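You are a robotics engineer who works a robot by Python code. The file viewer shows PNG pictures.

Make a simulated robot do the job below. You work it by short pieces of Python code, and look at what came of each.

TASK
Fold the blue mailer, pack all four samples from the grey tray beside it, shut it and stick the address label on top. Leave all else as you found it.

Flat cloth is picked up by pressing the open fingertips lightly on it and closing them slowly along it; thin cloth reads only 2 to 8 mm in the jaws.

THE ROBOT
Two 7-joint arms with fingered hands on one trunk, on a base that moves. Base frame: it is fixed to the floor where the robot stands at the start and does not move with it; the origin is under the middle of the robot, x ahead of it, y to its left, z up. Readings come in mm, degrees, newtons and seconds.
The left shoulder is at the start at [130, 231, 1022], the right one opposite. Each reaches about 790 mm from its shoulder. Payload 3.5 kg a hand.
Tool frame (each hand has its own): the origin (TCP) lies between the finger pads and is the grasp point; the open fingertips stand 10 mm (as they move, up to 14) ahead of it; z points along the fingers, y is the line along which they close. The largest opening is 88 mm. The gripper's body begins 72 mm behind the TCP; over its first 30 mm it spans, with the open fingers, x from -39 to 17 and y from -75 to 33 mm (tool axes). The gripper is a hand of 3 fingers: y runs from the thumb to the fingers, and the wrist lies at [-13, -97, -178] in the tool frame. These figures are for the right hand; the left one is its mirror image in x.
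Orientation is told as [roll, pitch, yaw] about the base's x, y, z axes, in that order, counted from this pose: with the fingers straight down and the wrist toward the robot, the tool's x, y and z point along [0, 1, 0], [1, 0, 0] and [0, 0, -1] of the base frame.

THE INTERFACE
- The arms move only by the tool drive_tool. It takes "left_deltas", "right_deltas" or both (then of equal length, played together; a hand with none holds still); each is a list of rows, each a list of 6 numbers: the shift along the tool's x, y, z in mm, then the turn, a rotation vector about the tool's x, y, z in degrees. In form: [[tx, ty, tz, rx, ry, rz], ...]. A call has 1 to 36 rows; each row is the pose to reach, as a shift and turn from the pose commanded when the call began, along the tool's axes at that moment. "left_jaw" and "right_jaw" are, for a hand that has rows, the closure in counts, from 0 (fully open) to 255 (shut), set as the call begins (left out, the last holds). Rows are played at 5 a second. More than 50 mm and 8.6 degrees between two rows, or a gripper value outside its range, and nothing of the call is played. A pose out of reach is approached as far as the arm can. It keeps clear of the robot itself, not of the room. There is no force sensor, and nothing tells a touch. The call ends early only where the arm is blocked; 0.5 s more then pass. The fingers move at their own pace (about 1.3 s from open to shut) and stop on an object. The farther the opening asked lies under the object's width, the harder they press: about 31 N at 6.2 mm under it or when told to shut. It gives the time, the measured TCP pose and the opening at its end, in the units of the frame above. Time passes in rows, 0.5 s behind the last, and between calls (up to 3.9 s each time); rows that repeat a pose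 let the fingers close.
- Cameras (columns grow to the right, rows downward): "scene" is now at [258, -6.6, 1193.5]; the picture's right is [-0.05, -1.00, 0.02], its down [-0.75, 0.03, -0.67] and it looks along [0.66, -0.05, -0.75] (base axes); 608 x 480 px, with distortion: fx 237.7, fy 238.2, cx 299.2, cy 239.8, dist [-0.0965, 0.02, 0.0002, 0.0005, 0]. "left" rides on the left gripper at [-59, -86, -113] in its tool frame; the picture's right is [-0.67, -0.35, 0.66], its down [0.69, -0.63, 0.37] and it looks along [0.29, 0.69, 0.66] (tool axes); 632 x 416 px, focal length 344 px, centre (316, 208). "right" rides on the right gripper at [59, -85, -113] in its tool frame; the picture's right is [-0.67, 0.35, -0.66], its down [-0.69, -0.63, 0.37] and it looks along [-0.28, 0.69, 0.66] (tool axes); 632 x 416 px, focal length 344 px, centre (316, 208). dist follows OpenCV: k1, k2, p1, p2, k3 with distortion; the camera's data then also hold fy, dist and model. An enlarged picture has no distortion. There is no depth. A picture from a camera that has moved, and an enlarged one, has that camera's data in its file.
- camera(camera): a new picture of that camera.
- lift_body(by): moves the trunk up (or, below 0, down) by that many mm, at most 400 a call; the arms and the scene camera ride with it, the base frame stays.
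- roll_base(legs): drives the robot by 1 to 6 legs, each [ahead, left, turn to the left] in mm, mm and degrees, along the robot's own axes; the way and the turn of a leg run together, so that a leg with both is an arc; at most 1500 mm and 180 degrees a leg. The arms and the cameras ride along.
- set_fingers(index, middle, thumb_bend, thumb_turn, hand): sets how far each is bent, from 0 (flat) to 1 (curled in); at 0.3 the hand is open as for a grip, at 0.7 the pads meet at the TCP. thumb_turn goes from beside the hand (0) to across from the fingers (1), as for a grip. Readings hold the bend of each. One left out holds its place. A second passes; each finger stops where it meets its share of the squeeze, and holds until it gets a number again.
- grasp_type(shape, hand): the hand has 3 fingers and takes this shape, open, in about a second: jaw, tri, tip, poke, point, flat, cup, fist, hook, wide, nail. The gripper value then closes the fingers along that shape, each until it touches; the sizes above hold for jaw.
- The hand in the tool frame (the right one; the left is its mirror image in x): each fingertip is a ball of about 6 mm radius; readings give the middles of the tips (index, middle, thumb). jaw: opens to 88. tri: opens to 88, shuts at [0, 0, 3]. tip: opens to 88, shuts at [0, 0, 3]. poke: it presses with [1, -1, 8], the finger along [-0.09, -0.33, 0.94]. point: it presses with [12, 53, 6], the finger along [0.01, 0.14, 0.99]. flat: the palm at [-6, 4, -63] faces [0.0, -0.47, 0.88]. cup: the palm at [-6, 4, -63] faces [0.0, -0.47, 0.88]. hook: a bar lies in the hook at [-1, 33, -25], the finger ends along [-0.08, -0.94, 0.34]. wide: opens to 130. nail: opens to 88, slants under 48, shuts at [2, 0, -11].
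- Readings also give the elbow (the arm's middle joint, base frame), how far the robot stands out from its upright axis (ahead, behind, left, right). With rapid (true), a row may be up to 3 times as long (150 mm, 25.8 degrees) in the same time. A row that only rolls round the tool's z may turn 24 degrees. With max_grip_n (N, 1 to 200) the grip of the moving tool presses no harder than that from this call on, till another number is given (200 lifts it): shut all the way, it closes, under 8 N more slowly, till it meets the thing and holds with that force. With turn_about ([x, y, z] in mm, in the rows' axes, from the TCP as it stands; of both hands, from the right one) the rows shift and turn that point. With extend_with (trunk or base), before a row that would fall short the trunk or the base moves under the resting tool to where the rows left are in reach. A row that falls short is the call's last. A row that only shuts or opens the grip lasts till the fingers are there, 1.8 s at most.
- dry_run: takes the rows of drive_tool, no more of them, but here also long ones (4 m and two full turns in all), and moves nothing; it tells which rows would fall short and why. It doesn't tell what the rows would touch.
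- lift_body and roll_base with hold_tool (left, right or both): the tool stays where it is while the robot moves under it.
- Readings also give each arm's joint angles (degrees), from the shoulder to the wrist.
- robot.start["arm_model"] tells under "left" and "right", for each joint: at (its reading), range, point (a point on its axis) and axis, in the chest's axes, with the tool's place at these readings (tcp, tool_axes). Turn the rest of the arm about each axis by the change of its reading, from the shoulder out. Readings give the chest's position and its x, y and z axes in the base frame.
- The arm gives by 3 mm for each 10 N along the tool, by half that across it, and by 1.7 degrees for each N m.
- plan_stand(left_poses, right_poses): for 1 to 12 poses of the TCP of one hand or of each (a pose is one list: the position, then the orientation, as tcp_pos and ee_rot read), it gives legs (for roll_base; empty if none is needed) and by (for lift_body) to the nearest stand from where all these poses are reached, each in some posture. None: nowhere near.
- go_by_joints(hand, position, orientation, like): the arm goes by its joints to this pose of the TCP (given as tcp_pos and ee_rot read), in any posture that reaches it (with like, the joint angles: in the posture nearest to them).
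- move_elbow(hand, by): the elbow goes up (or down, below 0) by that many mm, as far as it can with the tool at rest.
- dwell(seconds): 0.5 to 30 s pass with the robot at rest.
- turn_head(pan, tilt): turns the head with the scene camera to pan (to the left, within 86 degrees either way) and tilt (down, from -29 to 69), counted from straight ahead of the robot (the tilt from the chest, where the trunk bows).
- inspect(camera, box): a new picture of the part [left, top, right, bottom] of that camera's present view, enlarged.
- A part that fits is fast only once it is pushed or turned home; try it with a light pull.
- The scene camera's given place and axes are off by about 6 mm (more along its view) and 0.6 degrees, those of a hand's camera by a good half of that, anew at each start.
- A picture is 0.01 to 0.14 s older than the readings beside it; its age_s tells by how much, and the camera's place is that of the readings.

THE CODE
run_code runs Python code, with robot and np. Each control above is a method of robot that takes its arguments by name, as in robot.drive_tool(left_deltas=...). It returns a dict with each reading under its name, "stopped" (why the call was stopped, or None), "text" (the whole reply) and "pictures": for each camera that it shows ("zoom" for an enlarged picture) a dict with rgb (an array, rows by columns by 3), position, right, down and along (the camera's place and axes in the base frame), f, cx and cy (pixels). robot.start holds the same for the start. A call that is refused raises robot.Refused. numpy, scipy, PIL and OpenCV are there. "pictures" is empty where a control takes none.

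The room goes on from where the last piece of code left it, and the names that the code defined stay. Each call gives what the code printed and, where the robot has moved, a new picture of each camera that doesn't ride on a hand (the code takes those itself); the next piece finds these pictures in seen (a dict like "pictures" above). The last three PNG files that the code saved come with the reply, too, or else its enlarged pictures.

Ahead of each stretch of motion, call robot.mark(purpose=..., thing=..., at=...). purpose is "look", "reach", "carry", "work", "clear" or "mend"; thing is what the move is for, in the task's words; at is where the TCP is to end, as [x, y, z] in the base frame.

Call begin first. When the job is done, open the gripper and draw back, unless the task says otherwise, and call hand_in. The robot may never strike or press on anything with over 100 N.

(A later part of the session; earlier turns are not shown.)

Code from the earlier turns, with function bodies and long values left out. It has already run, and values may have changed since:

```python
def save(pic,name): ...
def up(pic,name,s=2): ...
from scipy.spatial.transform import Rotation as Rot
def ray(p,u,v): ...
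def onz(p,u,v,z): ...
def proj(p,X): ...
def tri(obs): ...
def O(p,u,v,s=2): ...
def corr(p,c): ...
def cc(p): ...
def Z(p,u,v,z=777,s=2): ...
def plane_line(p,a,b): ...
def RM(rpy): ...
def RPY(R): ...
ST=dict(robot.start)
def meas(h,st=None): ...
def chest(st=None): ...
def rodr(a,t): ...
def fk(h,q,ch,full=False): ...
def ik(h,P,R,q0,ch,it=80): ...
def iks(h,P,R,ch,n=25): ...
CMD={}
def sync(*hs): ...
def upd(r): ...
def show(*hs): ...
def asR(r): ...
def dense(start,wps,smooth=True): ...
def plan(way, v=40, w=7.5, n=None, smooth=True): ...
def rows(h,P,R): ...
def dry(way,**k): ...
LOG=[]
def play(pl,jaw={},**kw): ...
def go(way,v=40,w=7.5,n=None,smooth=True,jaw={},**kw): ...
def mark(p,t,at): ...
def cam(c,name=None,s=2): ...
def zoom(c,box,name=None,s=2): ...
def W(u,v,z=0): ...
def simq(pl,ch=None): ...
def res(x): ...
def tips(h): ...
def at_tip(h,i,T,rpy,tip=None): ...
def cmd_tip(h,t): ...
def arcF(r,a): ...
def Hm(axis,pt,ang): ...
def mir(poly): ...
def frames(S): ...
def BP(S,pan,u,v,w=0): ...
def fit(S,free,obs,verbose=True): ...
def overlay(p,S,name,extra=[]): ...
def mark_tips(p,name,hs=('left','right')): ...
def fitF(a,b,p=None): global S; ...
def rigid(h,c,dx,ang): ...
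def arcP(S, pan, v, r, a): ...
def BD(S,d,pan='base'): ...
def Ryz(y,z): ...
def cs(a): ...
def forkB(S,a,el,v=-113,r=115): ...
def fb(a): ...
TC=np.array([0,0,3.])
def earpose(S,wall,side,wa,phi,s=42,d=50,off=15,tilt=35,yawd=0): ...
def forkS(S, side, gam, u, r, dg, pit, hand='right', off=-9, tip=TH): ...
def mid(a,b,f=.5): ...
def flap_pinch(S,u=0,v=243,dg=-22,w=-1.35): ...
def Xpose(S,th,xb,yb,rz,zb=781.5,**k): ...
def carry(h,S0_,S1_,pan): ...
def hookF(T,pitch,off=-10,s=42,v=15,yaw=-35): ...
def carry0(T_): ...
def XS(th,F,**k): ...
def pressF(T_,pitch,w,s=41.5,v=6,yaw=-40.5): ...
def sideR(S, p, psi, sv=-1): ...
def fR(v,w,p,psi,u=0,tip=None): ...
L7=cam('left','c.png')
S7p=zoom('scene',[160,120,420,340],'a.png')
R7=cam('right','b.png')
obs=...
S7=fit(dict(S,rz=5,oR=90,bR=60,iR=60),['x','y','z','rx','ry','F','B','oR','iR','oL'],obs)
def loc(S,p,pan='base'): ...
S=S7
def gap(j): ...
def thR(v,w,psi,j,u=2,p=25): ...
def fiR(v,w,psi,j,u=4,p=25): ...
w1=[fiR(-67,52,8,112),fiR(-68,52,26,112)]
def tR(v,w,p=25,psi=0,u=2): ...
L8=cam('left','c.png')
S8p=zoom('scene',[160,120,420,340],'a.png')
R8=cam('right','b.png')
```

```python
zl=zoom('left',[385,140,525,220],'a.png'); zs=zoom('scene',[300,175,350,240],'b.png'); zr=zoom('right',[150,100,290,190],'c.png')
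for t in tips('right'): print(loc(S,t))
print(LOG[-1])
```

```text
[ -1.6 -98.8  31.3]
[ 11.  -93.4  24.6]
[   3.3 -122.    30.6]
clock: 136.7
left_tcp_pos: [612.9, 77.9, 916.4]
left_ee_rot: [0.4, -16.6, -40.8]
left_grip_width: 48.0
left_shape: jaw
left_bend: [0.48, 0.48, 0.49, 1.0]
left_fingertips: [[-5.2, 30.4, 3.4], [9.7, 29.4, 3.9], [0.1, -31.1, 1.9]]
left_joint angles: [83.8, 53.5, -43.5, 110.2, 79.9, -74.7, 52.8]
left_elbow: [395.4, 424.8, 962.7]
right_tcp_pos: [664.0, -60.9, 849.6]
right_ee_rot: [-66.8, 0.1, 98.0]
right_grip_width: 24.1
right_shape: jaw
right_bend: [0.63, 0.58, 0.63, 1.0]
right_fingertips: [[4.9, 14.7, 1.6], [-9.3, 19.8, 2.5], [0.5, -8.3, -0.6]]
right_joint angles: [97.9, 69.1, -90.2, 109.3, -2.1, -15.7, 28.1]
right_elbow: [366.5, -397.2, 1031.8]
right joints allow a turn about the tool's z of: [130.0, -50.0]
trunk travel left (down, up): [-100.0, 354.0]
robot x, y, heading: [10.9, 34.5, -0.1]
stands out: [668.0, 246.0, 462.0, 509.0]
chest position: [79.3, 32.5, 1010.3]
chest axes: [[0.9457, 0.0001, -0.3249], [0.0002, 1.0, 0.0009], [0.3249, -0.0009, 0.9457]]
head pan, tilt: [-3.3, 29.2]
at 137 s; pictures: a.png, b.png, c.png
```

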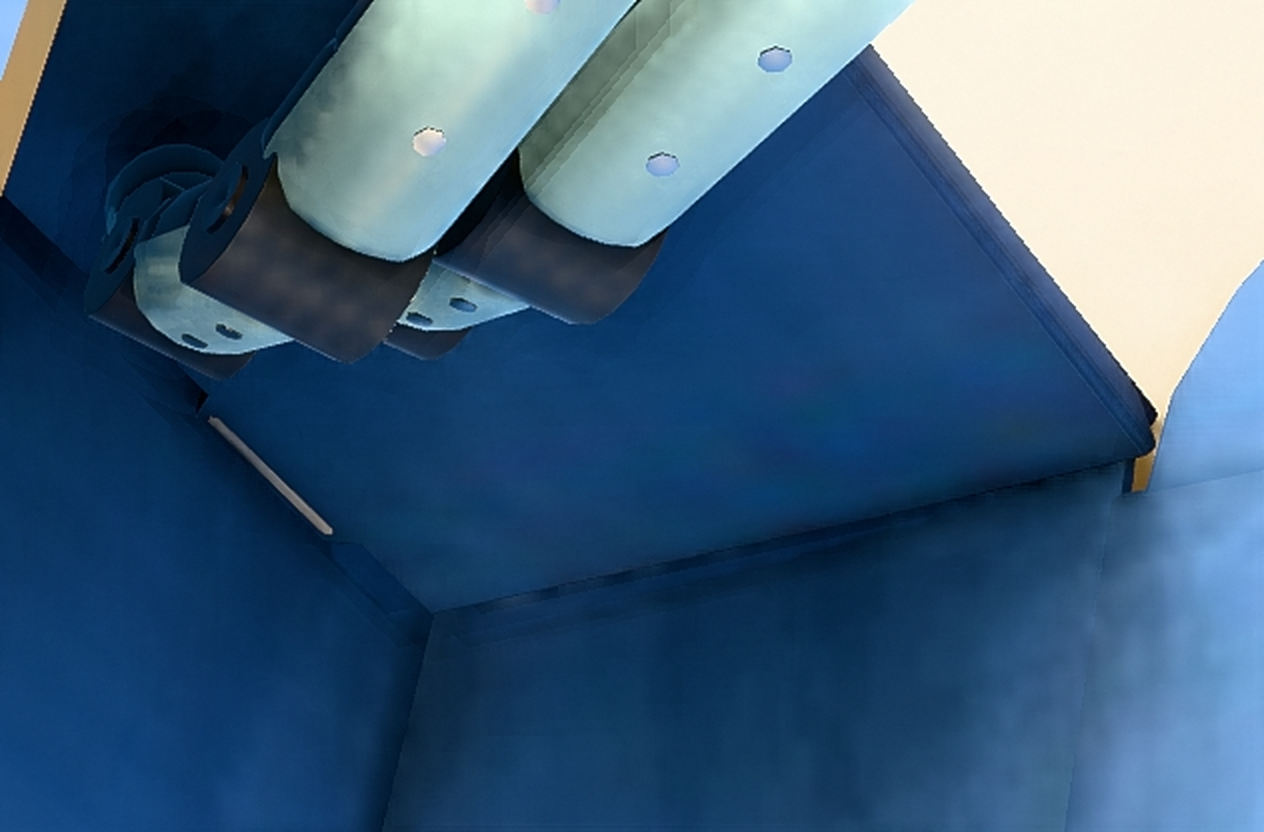

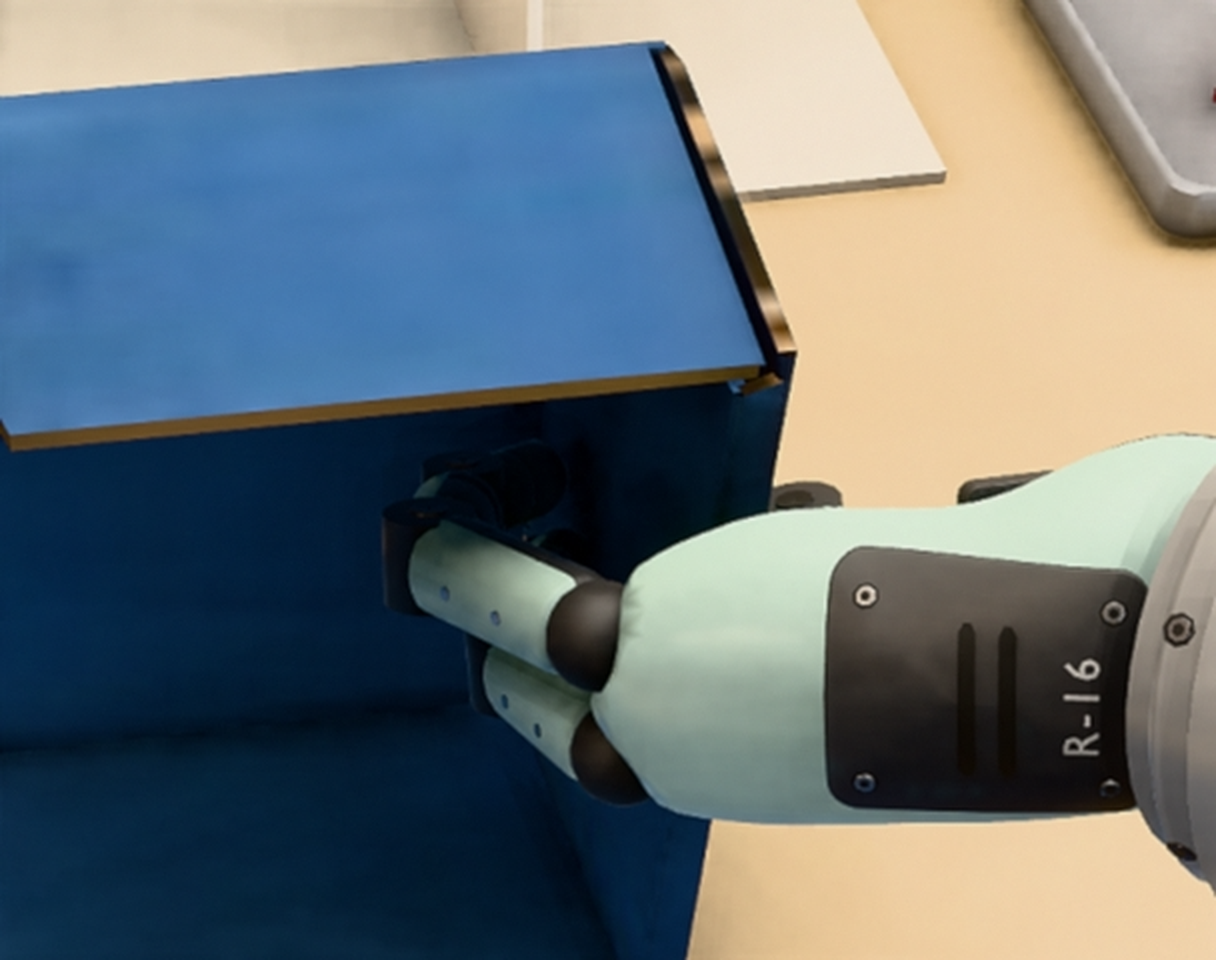

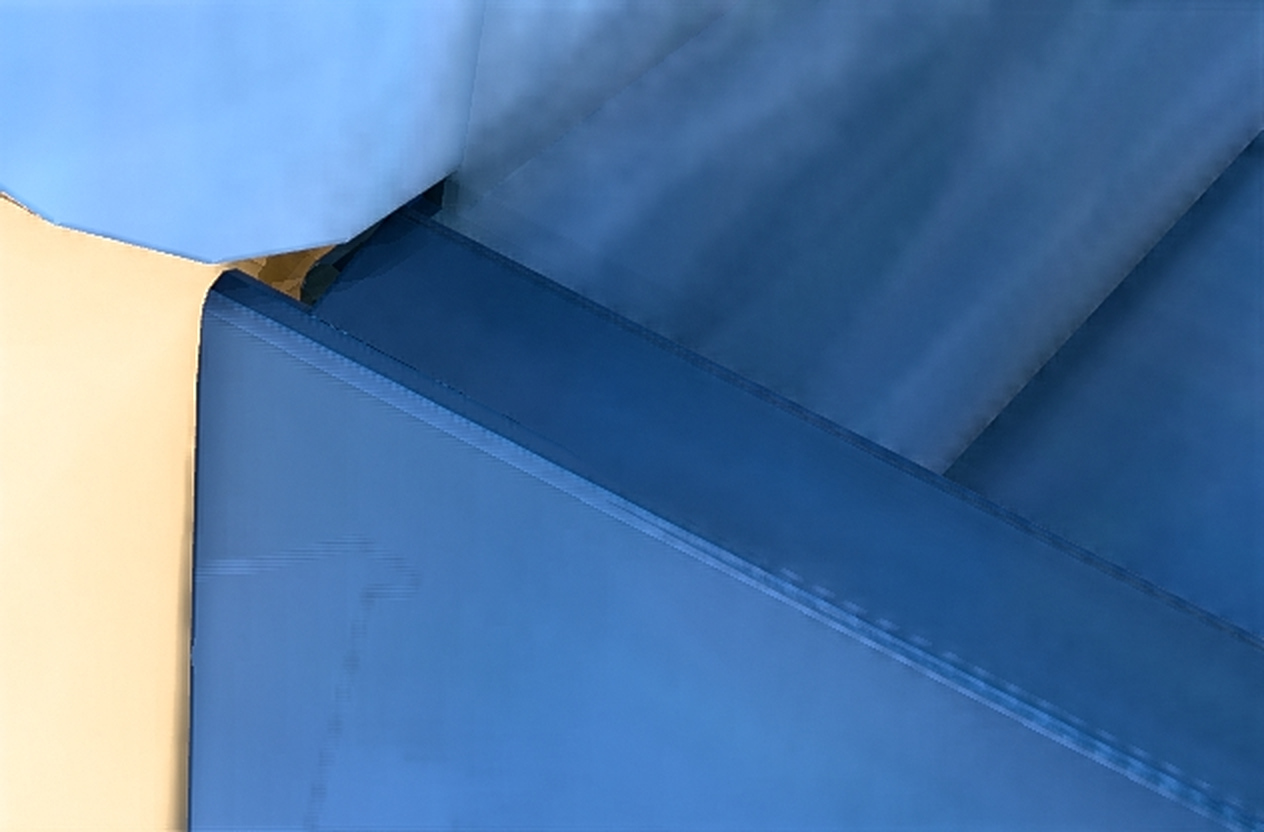

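```python
obs=[(('lid',-266.3,-103.2),S8p,822,731),(('lid',-266.3,103.2),S8p,385,790),(('dR',-238.3,-161.6),S8p,918,671),(('BeL',-117,173.3),S8p,262,565),(('iL',-61.3,255.4),S8p,120,505),(('F',134.8,-111),S8p,802,360),(('F',134.8,-11),S8p,589,379),(('F',134.8,-111),L8,828,122),(('F',134.8,11),L8,712,470),(('iL',-61.3,255.4),R8,713,97),(('oR',-68,-183,-2.7),R8,345,260),(('oR',68,-115.2,-2.7),R8,803,709),(('oR',-68,-115.2,-2.7),R8,343,470),(('B',-136.3,-111),zl,1135,490),(('base',-66.5,-20),L8,806,634)][:-1]
S8=fit(dict(S,bR=80,iR=90),['x','y','z','rx','ry','F','B','oR','oL'],obs)
overlay(zl,S8,'a.png');overlay(L8,S8,'b.png')
```

```text
{'x': 680.7, 'y': 55.1, 'z': 845.6, 'rz': 5.0, 'ry': -93.6, 'rx': 1.2, 'F': 86.6, 'B': 92.1, 'FeL': -5.0, 'FeR': 88.2, 'lid': 0.5, 'dR': 1.3, 'BeR': 88.7, 'BeL': 0.0, 'dL': -7.2, 'oR': 92.0, 'bR': 80.0, 'iR': 90.0, 'oL': -1.6} res [13. 11.  9.  4.  1.  1.  1.  3.  3.  1.  0.  4.  4. 21.]
at 137 s; pictures: a.png, b.png
```

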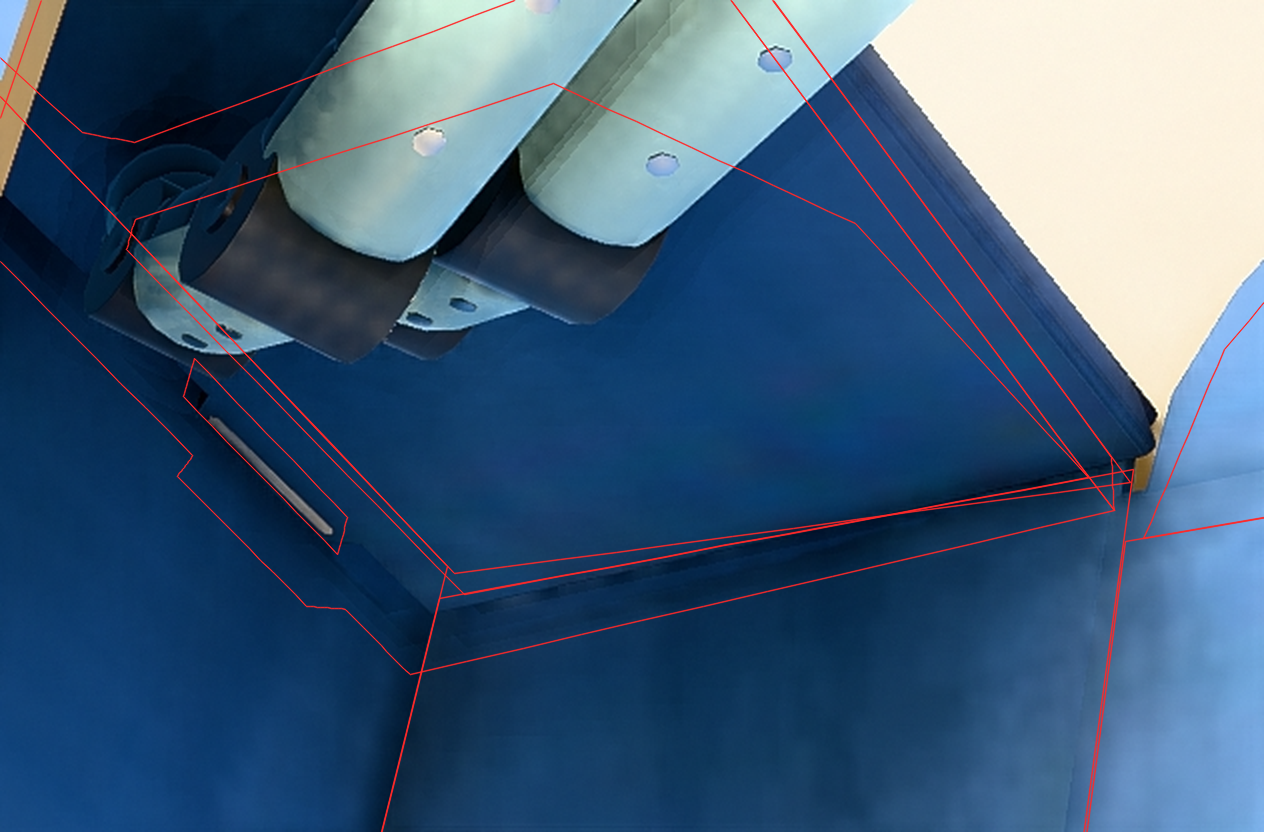

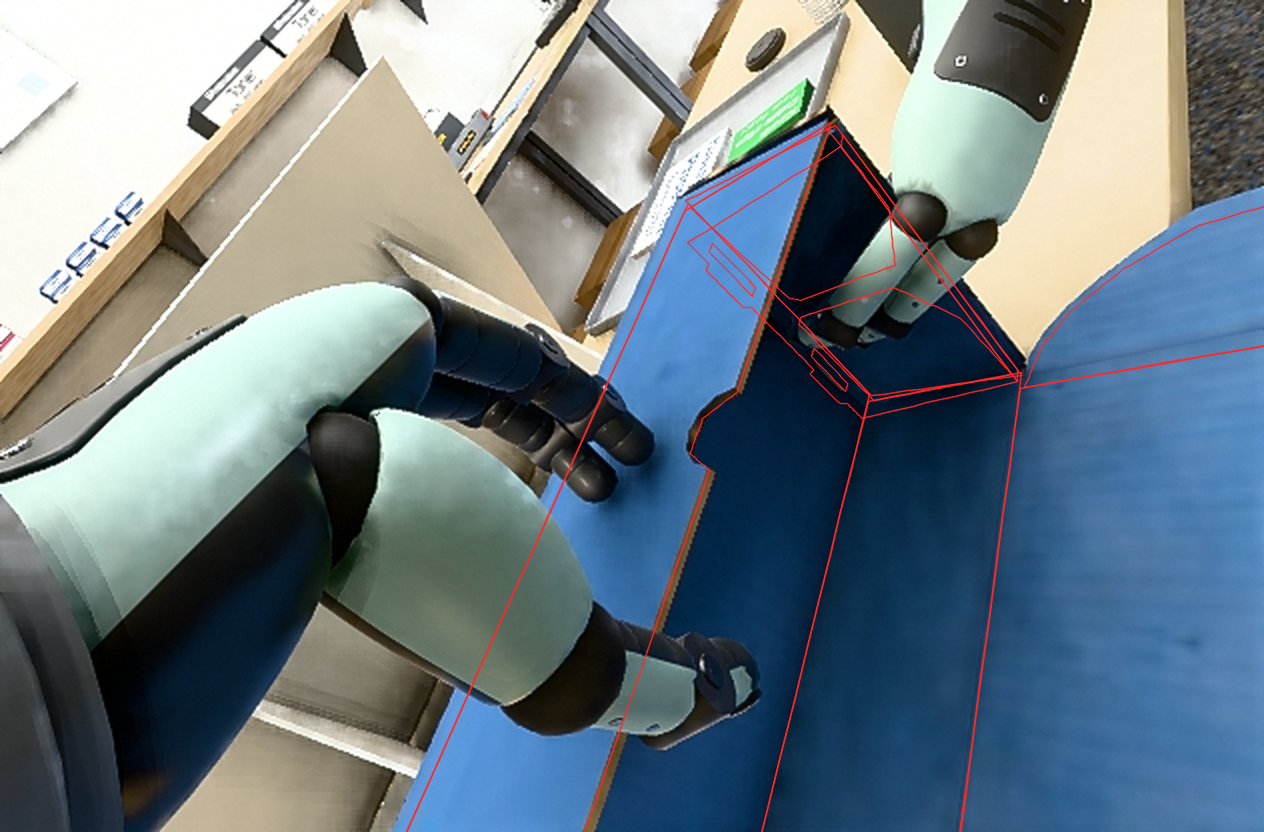

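```python
def onplane(S,p,a,b,axis,val,pan='base'):
    o,d=ray(cc(p),(a+.5)/2-.5,(b+.5)/2-.5);Mi=np.linalg.inv(frames(S)[pan]);o=(Mi@np.r_[o,1])[:3];d=Mi[:3,:3]@d
    return (o+d*(val-o[axis])/d[axis]).round(1)
for SS in (S7,S8):
    print(onplane(SS,zl,431,611,0,-61.3),onplane(SS,zl,1143,457,0,-64),onplane(SS,zl,1147,489,0,-66.5),onplane(SS,zl,1126,492,0,-66.5),onplane(SS,zl,210,418,2,1),onplane(SS,zl,331,532,2,1),onplane(SS,zl,383,832,0,-66.5))
from PIL import Image
z2=zoom('left',[400,170,450,215]);a=z2['rgb'].astype(float);a=(a-a.min())/(np.percentile(a,99.5)-a.min());Image.fromarray((np.clip(a,0,1)**0.6*255).astype('uint8')).resize((1264,832)).save('a.png')
z3=zoom('scene',[315,190,335,215]);a=z3['rgb'].astype(float);Image.fromarray((np.clip(a/255,0,1)**0.45*255).astype('uint8')).resize((1216,960)).save('b.png')
```

```text
[ -61.3 -103.2    3.6] [ -64.  -108.6   71. ] [ -66.5 -107.    70.5] [ -66.5 -107.1   68.7] [ -26.2 -103.5    1. ] [ -46.9 -103.9    1. ] [-66.5 -80.2   0.2]
[ -61.3 -105.4    3.5] [ -64.  -112.2   70.5] [ -66.5 -110.6   70. ] [ -66.5 -110.6   68.2] [ -24.8 -104.6    1. ] [ -46.2 -105.5    1. ] [-66.5 -82.2   0.2]
at 137 s; pictures: a.png, b.png
```

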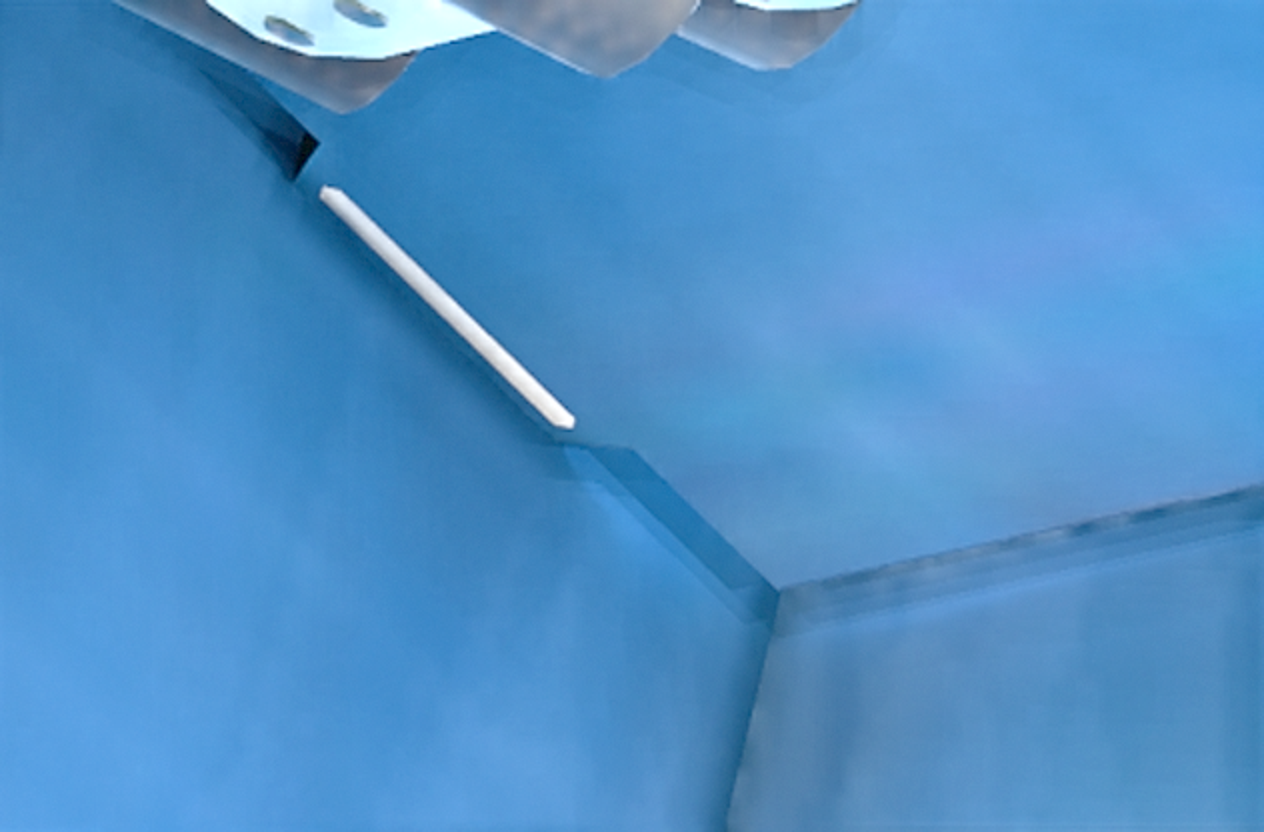

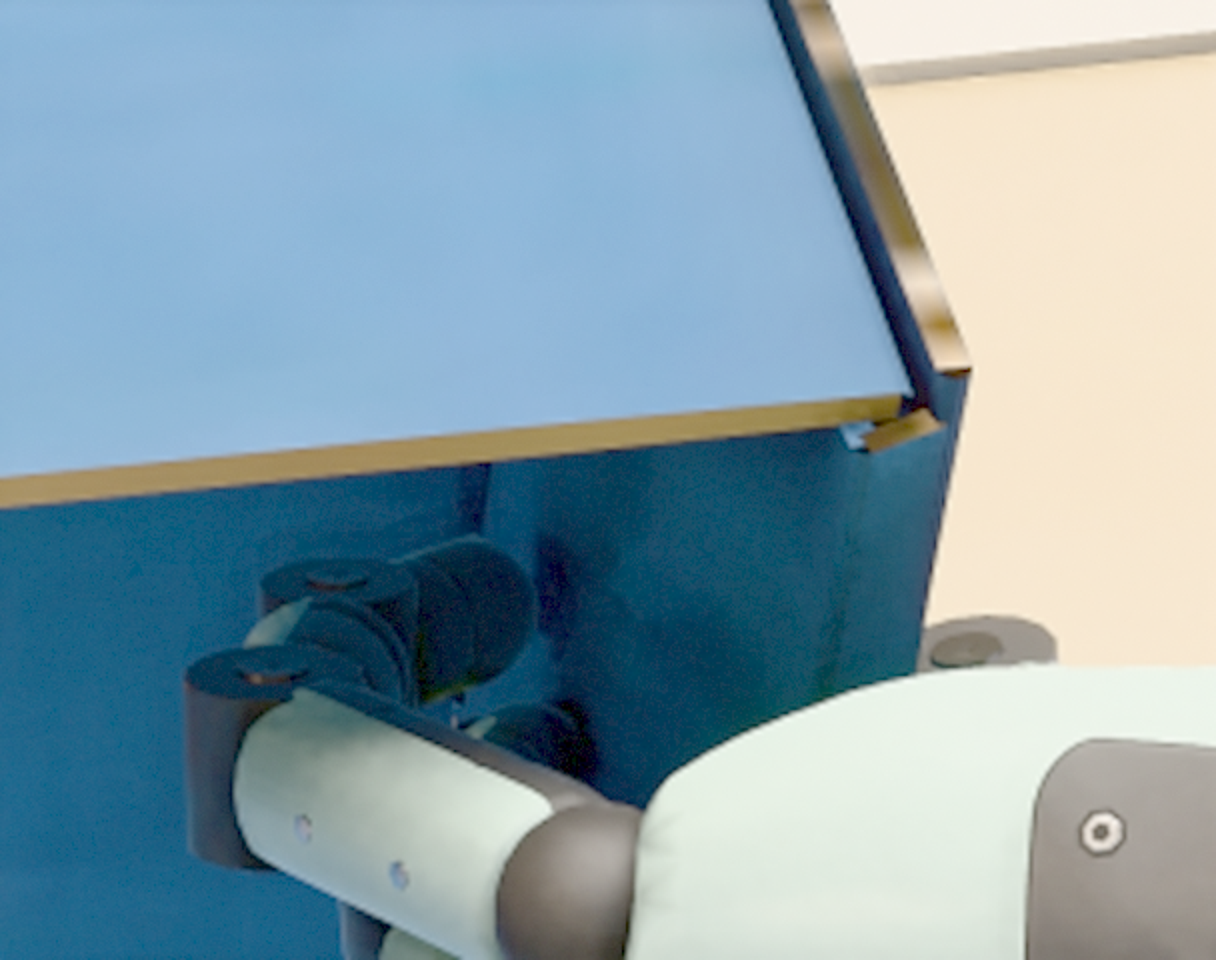

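```python
mark('work','blue mailer',CMD['right'][0])
r=upd(robot.set_fingers(index=0.8,middle=0.8,hand='right')); show('right'); print(ST['right_bend'])
def look2():
    z2=zoom('left',[390,150,470,215]);a=z2['rgb'].astype(float);Image.fromarray((np.clip(a/255*1.5,0,1)**0.55*255).astype('uint8')).resize((1264,832)).save('a.png')
    z3=zoom('scene',[310,185,340,220]);a=z3['rgb'].astype(float);Image.fromarray((np.clip(a/255,0,1)**0.45*255).astype('uint8')).resize((1216,960)).save('b.png')
    return z2,z3
z2,z3=look2()
```

```text
right [665.9 -58.9 849.8] [-66.7   0.2  98. ] err [-2.3  0.   0.3] [-0.1  0.2 -0. ] w 2.1 tips [[4.7, 7.8, 2.1], [-8.0, 8.8, 0.1], [0.5, -7.4, 0.2]] q [98.0, 68.9, -90.4, 109.2, -2.0, -15.8, 28.0]
[0.7, 0.7, 0.65, 1.0]
at 138 s; pictures: scene, a.png, b.png
```

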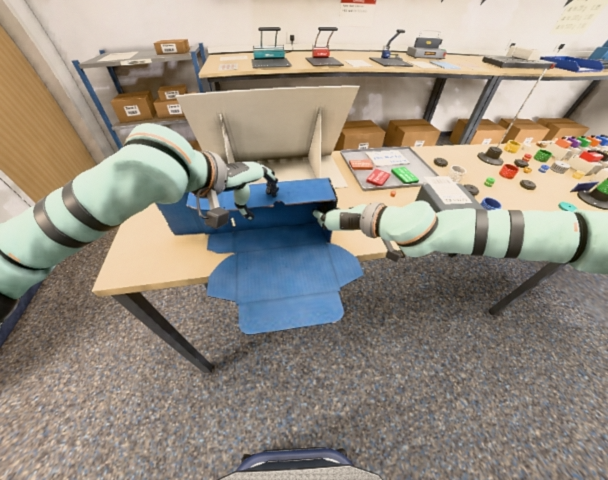

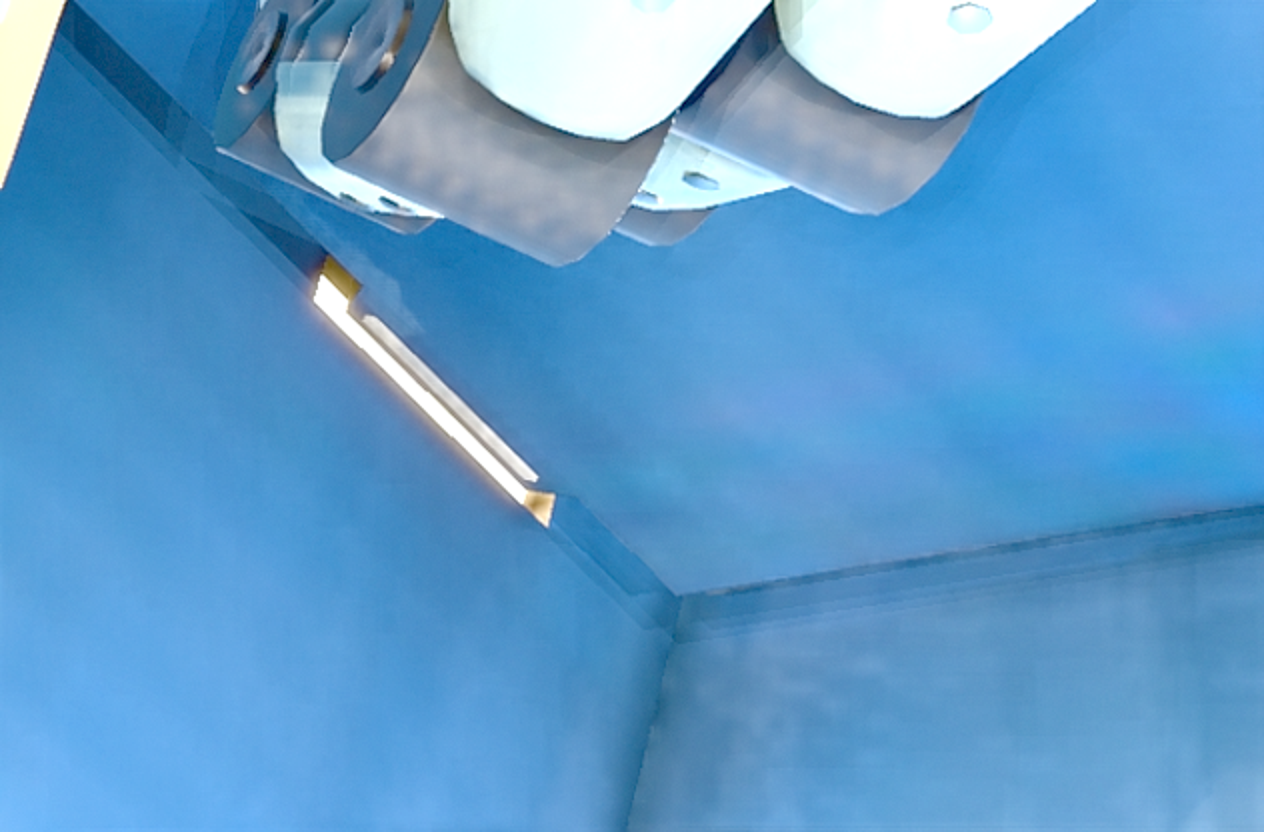

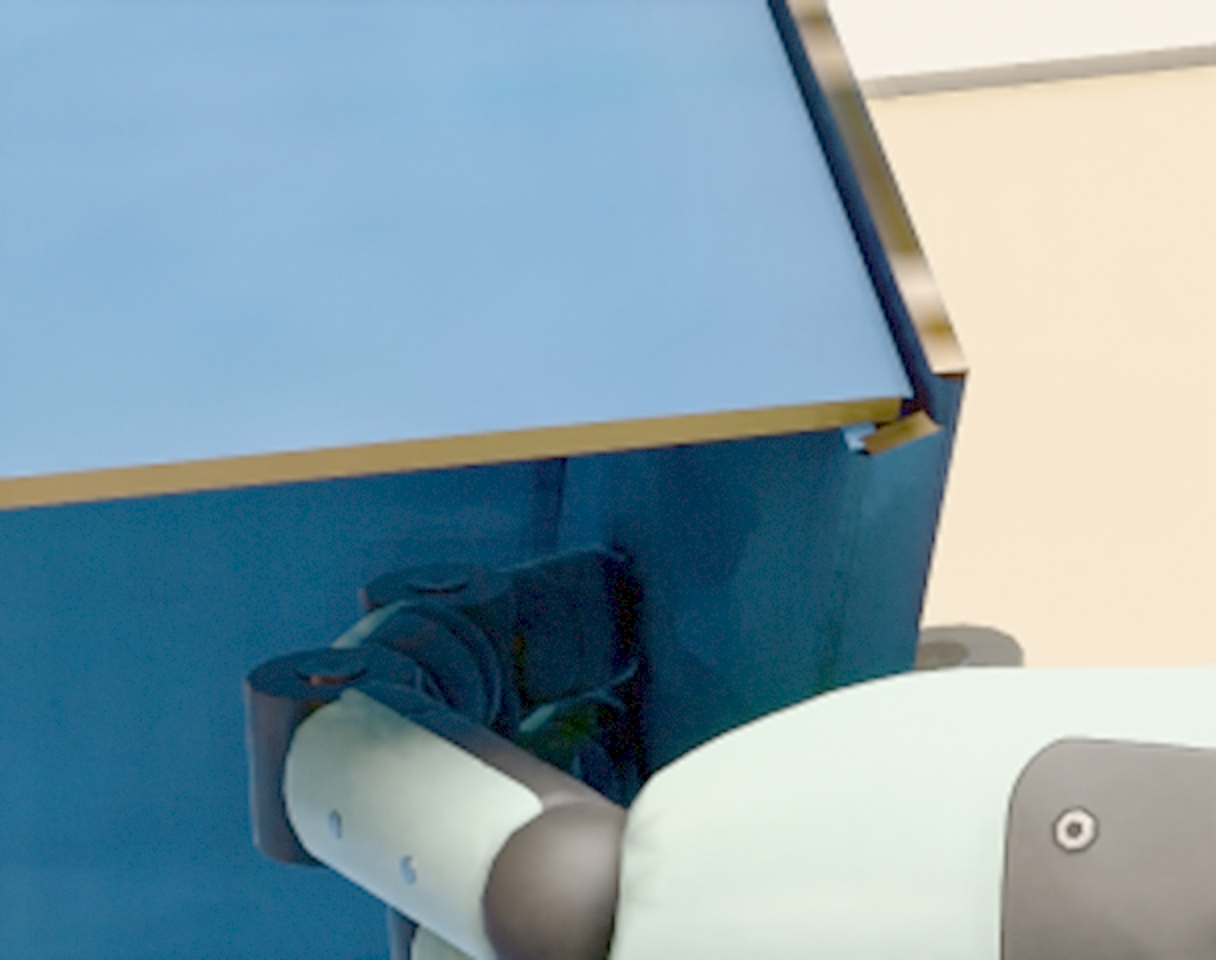

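```python
mark('work','blue mailer',tR(-112,22,psi=-18)[0])
go({'right':[tR(-112,22,psi=-18)]},v=5,w=5); show()
z2,z3=look2()
```

```text
left [612.9  79.1 915.5] [  0.4 -16.6 -40.8] err [-1.8 -1.8  9.1] [-0.8 -1.5 -0.2] w 47.9 tips [[-5.2, 30.4, 3.4], [9.0, 30.5, 3.2], [0.1, -31.1, 1.9]] q [83.9, 53.6, -43.5, 110.3, 80.0, -74.7, 52.9]
right [665.4 -56.5 848.4] [-66.4  -0.5  78.3] err [-3.8  1.4 -1.1] [0.  0.4 0.3] w 2.2 tips [[5.4, 5.6, 1.6], [-7.8, 9.0, -0.5], [-0.2, -11.1, 2.0]] q [100.4, 62.7, -91.3, 115.2, 16.2, -51.5, 38.3]
at 139 s; pictures: scene, a.png, b.png
```

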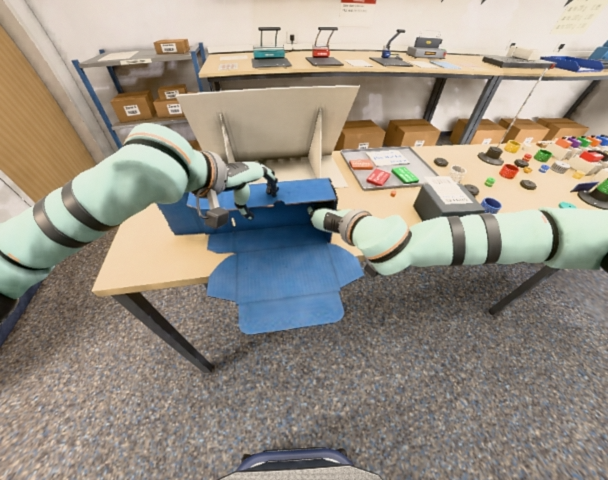

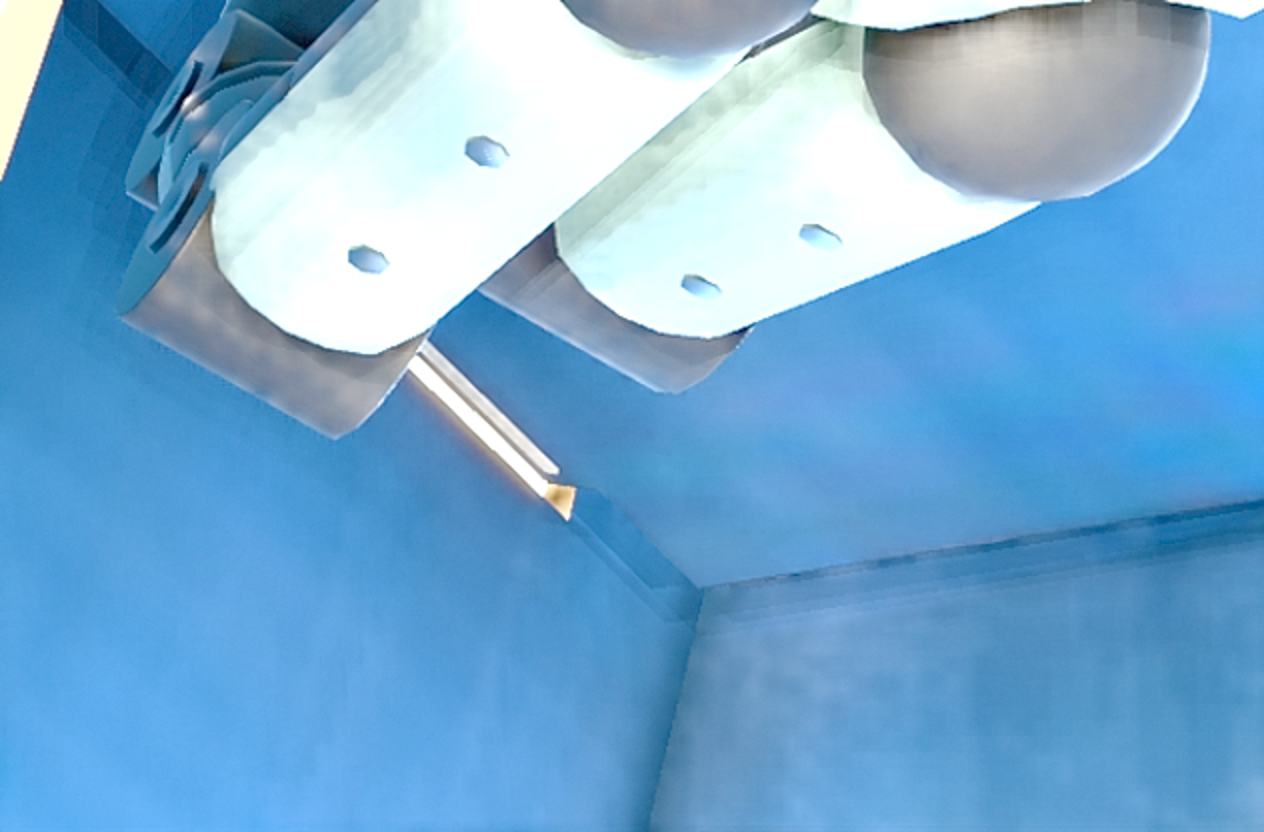

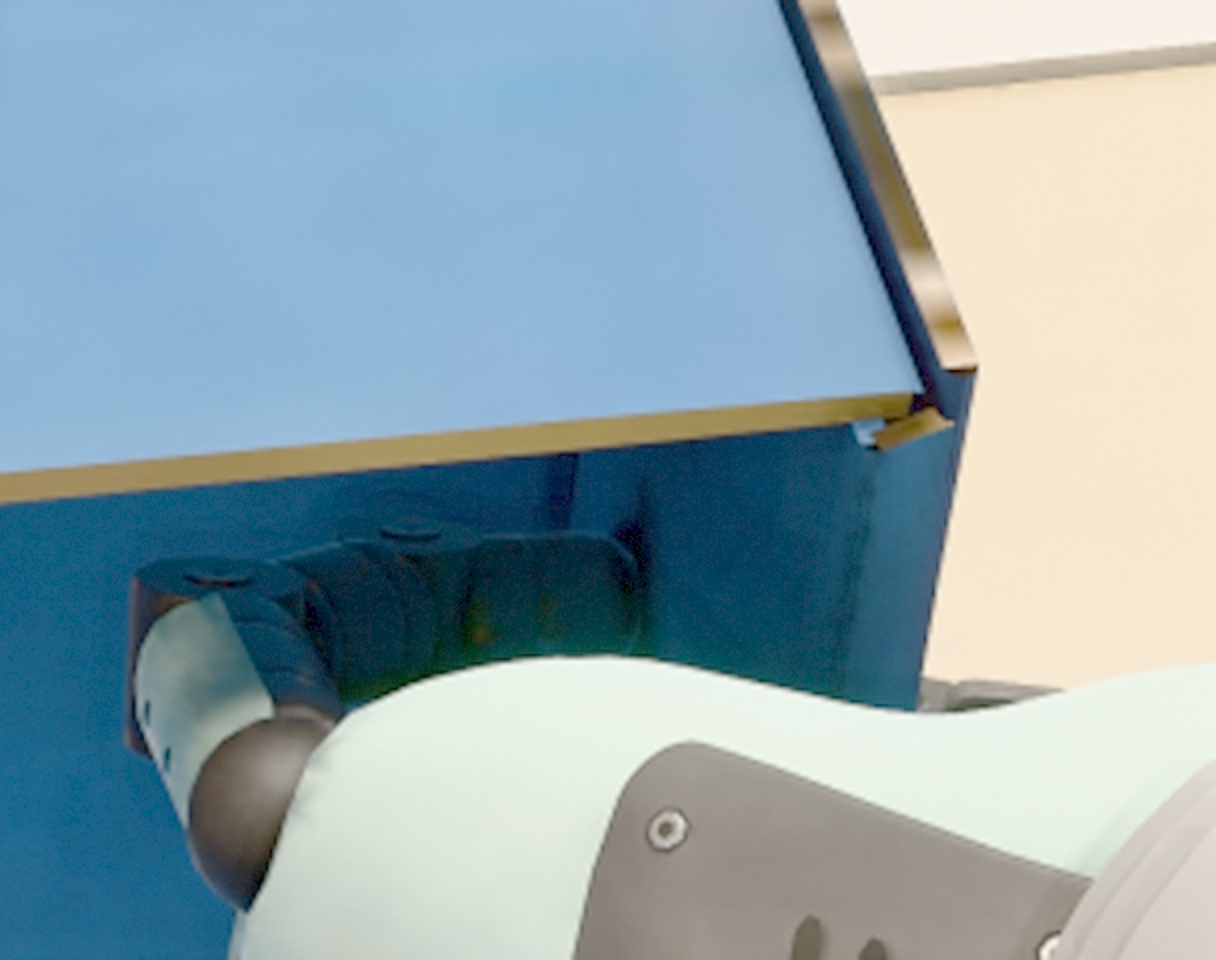

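```python
S=dict(S7); S.update(bR=60,iR=120,oR=90,oL=0,F=90,B=90,lid=0)
def BX(th,xb,yb,rz,zb=781.0): return Xpose(S,th,xb,yb,rz,zb=zb)
def tR2(T_,v,w,p,psi,u=2): return at_tip('right',0,BP(T_,'base',u,v,w),sideR(T_,p,psi),TC)
SX=BX(91.5,684.1,54.3,6,781.2)
print(loc(SX,cmd_tip('right',TC)),loc(SX,tips('right')[0]*.25+tips('right')[1]*.25+tips('right')[2]*.5))
for pend in (25,15,5):
    wr=[tR2(BX(75,672,54,4.5,782),-112,22,25,-12),tR2(BX(50,650,53,1,782.5),-112,22,25,-5),tR2(BX(25,630,52,-2,782.5),-112,22,25,0),tR2(BX(4,616,51,-4,781.5),-112,22,(25+pend)/2,3),tR2(BX(0,615,51,-4,781),-112,21,pend,5)]
    print(pend,[ (P.round(0),RPY(R).round(0),(P+R@[-13,-97,-178]).round(0)) for P,R in wr[-1:]])
    dry({'right':wr},v=20,w=6); simq(plan({'right':wr},v=20,w=6))
```

```text
[   1.9 -112.    22.4] [   2.2 -111.6   27.9]
25 [(array([676., -65., 804.]), array([25., -5., 86.]), array([ 755., -181.,  951.]))]
16 rows: right hand would fall short: row 15, 16 (row 15: the arm is stretched; short by 4.0 mm and 3.0 degrees; the last pose is in reach with the trunk moved by -50.0 mm; with extend_with the robot looks for a place from which the rows are in reach)
right fingertips at the last pose, as now bent (base frame): [[669.0, -59.0, 807.0], [682.0, -57.0, 804.0], [672.0, -76.0, 803.0]]
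right 0 [105.3  62.8 -94.5 111.2  23.9 -43.3  33.1] 0.1 [ 388.6 -365.8 1050.7]
right 4 [ 142.3   47.2 -141.5   96.    77.7    3.4   -2.1] 0.2 [ 384.  -263.8 1185.9]
right 8 [ 137.9   40.2 -144.7   73.6    4.4   42.2   66.5] 0.0 [ 403.7 -234.2 1163.2]
right 12 [ 122.5   30.5 -145.    39.8   -5.6   85.2   66.7] 0.2 [ 436.5 -204.9 1077. ]
right 14 [ 106.    20.8 -128.7    4.   -31.6  116.6   64.3] 9.8 [ 439.6 -174.2  978.6]
right 15 [ 104.2   21.4 -113.6    4.   -44.2  118.6   65.3] 22.2 [ 439.1 -174.3  974.6]
15 [(array([676., -65., 805.]), array([15., -5., 86.]), array([ 726., -180.,  964.]))]
15 rows: every row is in reach
right fingertips at the last pose, as now bent (base frame): [[669.0, -59.0, 806.0], [682.0, -57.0, 805.0], [672.0, -76.0, 803.0]]
right 0 [105.3  62.8 -94.4 111.3  23.8 -43.4  33.1] 0.1 [ 388.6 -365.8 1050.4]
right 4 [ 140.4   49.3 -138.    96.4   76.7    0.2   -2. ] 0.1 [ 385.1 -274.8 1179.1]
right 8 [ 138.3   40.4 -144.7   74.5    4.7   41.    66.4] 0.0 [ 402.6 -235.  1165. ]
right 12 [ 123.6   31.4 -145.    42.6   -4.5   82.2   66.7] 0.1 [ 435.  -208.  1083.9]
right 14 [ 111.2   25.1 -144.4   19.3   -8.5  102.9   63.7] 0.1 [ 442.5 -194.7 1009.1]
5 [(array([675., -65., 805.]), array([ 5., -5., 86.]), array([ 696., -178.,  972.]))]
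15 rows: every row is in reach
right fingertips at the last pose, as now bent (base frame): [[668.0, -59.0, 806.0], [681.0, -57.0, 807.0], [672.0, -76.0, 803.0]]
right 0 [105.2  62.8 -94.4 111.3  23.7 -43.4  33.2] 0.1 [ 388.6 -365.9 1050.2]
right 4 [ 139.4   50.4 -136.1   96.7   75.8   -1.6   -1.6] 0.1 [ 385.6 -280.5 1175.1]
right 8 [ 138.5   40.6 -144.7   75.     4.9   40.2   66.3] 0.0 [ 402.  -235.5 1166.1]
right 12 [ 124.    32.2 -144.8   45.    -3.3   79.3   66.5] 0.1 [ 434.2 -211.5 1086.5]
right 14 [ 122.4   34.6 -142.7   48.9    0.    73.9   64.7] 0.2 [ 434.2 -224.9 1081.9]
at 139 s; pictures: scene
```

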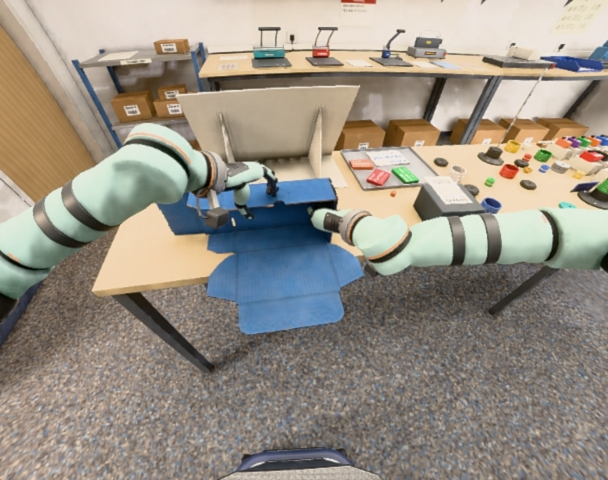

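```python
SB=BX(0,615,51,-4,781)
def sideL(T_,lean,yaw=0,p=0):
    # left hand over the left side: thumb outside, leaning outward by lean; yaw turns it about w; p tips it toward -u
    R=sideR(T_,p,lean,sv=1);return Rot.from_rotvec(BD(T_,[0,0,1])*np.radians(yaw)).as_matrix()@R
def tL(T_,u,v,w,lean,yaw=0,p=0,tip=TC): return at_tip('left',0,BP(T_,'base',u,v,w),sideL(T_,lean,yaw,p),tip)
Pl,Rl=CMD['left']
hov=tL(SB,88,185,115,25);print(hov[0],RPY(hov[1]))
wl=[(Pl+[-4,6,32],Rl),([600,190,985],[0,-18,-58]),([610,250,985],[0,-21,-76]),([630,255,965],[0,-24,-88]),(hov[0]+[-110,10,30],hov[1]),(hov[0]+[-110,8,22],hov[1])]
wr=[CMD['right'],tR2(BX(78,676,54,5,782),-112,22,25,-13),tR2(BX(52,652,53,1,782.5),-112,22,25,-5),tR2(BX(26,630,52,-2,782.5),-112,22,21,2),tR2(BX(5,616,51,-4,781),-112,22,11,7),tR2(BX(0,615,51,-4,780),-112,21,7,8)]
way={'left':wl,'right':wr}
dry(way,v=[16,38,30,30,20,5],w=6.5); pl=plan(way,v=[16,38,30,30,20,5],w=6.5); simq({'left':pl['left']})
for i in range(len(pl['left'][0])):
    P,R=pl['left'][0][i],pl['left'][1][i];print(i,P.round(0),(P+R@[13,-97,-178]).round(0),(P+R@[-59,-86,-113]).round(0),RPY(pl['right'][1][i]).round(0))
```

```text
[780.4 224.3 897.6] [  0. -25. -94.]
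18 rows: every row is in reach
left fingertips at the last pose, as now bent (base frame): [[662.0, 204.0, 929.0], [676.0, 203.0, 929.0], [671.0, 259.0, 904.0]]
right fingertips at the last pose, as now bent (base frame): [[668.0, -59.0, 805.0], [681.0, -57.0, 806.0], [672.0, -76.0, 801.0]]
left 0 [ 85.4  53.4 -44.  108.2  83.  -76.   52.2] 0.0 [396.2 425.5 971.1]
left 4 [ 79.3  68.1 -29.4 102.8 116.9 -74.1  14.9] 0.0 [346.7 490.  992.3]
left 8 [ 75.8  67.1 -22.7  85.1 143.6 -90.1 -13.1] 0.0 [343.  492.3 980.5]
left 12 [  80.9   59.1  -24.9   66.3  156.9 -107.5  -24.7] 0.0 [373.9 458.3 975.3]
left 16 [  89.4   46.6  -28.9   41.1  158.8 -119.5  -34.9] 0.1 [414.  393.7 980.6]
left 17 [  89.    46.5  -28.9   41.3  158.5 -119.2  -35.3] 0.0 [413.8 393.6 978.4]
0 [613.  82. 921.] [ 515.  183. 1068.] [ 489.  110. 1008.] [-67.  -1.  78.]
1 [611.  86. 936.] [ 513.  187. 1083.] [ 487.  114. 1023.] [-67.  -1.  78.]
2 [608. 104. 954.] [ 517.  214. 1098.] [ 486.  144. 1039.] [-63.   0.  79.]
3 [603. 145. 973.] [ 522.  265. 1115.] [ 485.  197. 1056.] [-59.   1.  80.]
4 [600. 183. 984.] [ 530.  312. 1124.] [ 487.  247. 1066.] [-55.   2.  82.]
5 [600. 204. 985.] [ 540.  341. 1123.] [ 492.  279. 1065.] [-49.   3.  83.]
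6 [602. 223. 985.] [ 551.  365. 1121.] [ 499.  306. 1064.] [-43.   3.  84.]
7 [605. 238. 985.] [ 564.  385. 1119.] [ 508.  329. 1062.] [-37.   3.  85.]
8 [608. 248. 985.] [ 578.  399. 1117.] [ 518.  347. 1061.] [-30.   3.  86.]
9 [612. 251. 985.] [ 591.  405. 1115.] [ 528.  357. 1058.] [-24.   2.  87.]
10 [616. 253. 981.] [ 604.  410. 1109.] [ 538.  364. 1053.] [-18.   1.  88.]
11 [622. 254. 974.] [ 618.  414. 1100.] [ 550.  371. 1045.] [-12.  -0.  88.]
12 [629. 255. 966.] [ 634.  416. 1090.] [ 564.  377. 1035.] [-6. -2. 89.]
13 [640. 252. 956.] [ 652.  413. 1079.] [ 580.  376. 1024.] [-2. -3. 88.]
14 [658. 243. 942.] [ 675.  405. 1063.] [ 602.  370. 1009.] [ 1. -5. 88.]
15 [670. 235. 930.] [ 693.  397. 1050.] [618. 364. 996.] [ 5. -7. 87.]
16 [670. 233. 923.] [ 695.  395. 1044.] [620. 363. 989.] [ 6. -7. 86.]
17 [670. 232. 920.] [ 695.  394. 1040.] [620. 362. 986.] [ 7. -8. 86.]
at 139 s; pictures: scene
```

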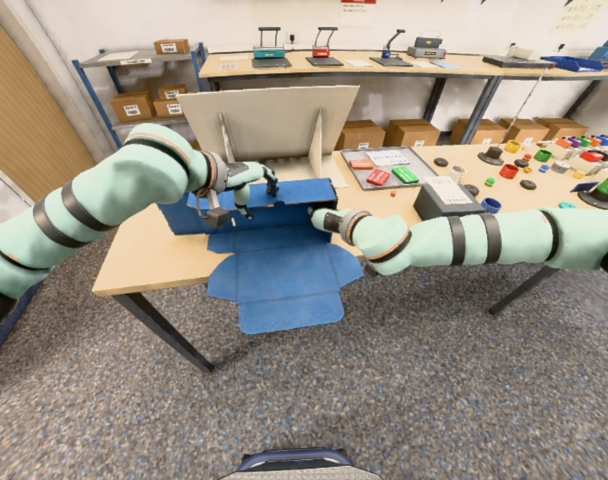

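```python
wl[3]=([630,268,965],[0,-24,-88]);wl[4]=(hov[0]+[-105,28,30],hov[1]);wl[5]=(hov[0]+[-103,24,22],hov[1])
mark('carry','blue mailer',wr[-1][0])
go({'left':wl,'right':wr},v=[16,38,30,30,20,5],w=6.5); show()
L9=cam('left');R9=cam('right');S9p=zoom('scene',[160,90,420,310])
overlay(S9p,SB,'a.png');overlay(R9,SB,'b.png');overlay(L9,SB,'c.png')
```

```text
left [676.7 247.8 921.4] [ -0.1 -25.  -94.2] err [-0.7 -0.5  1.8] [ 0.   0.1 -0.2] w 47.1 tips [[-5.2, 30.4, 3.4], [9.0, 30.5, 3.2], [0.1, -31.1, 1.9]] q [89.0, 42.7, -14.5, 37.1, 151.9, -130.4, -29.0]
right [672.8 -64.7 808.9] [ 7.2 -7.7 86.1] err [-2.5  0.1  5.2] [-0.3  0.2  0.1] w 2.2 tips [[5.0, 4.9, 0.0], [-7.9, 5.0, -1.1], [-1.0, -12.4, 0.8]] q [119.2, 39.2, -130.6, 49.5, -11.0, 75.1, 69.0]
at 144 s; pictures: scene, a.png, b.png, c.png
```

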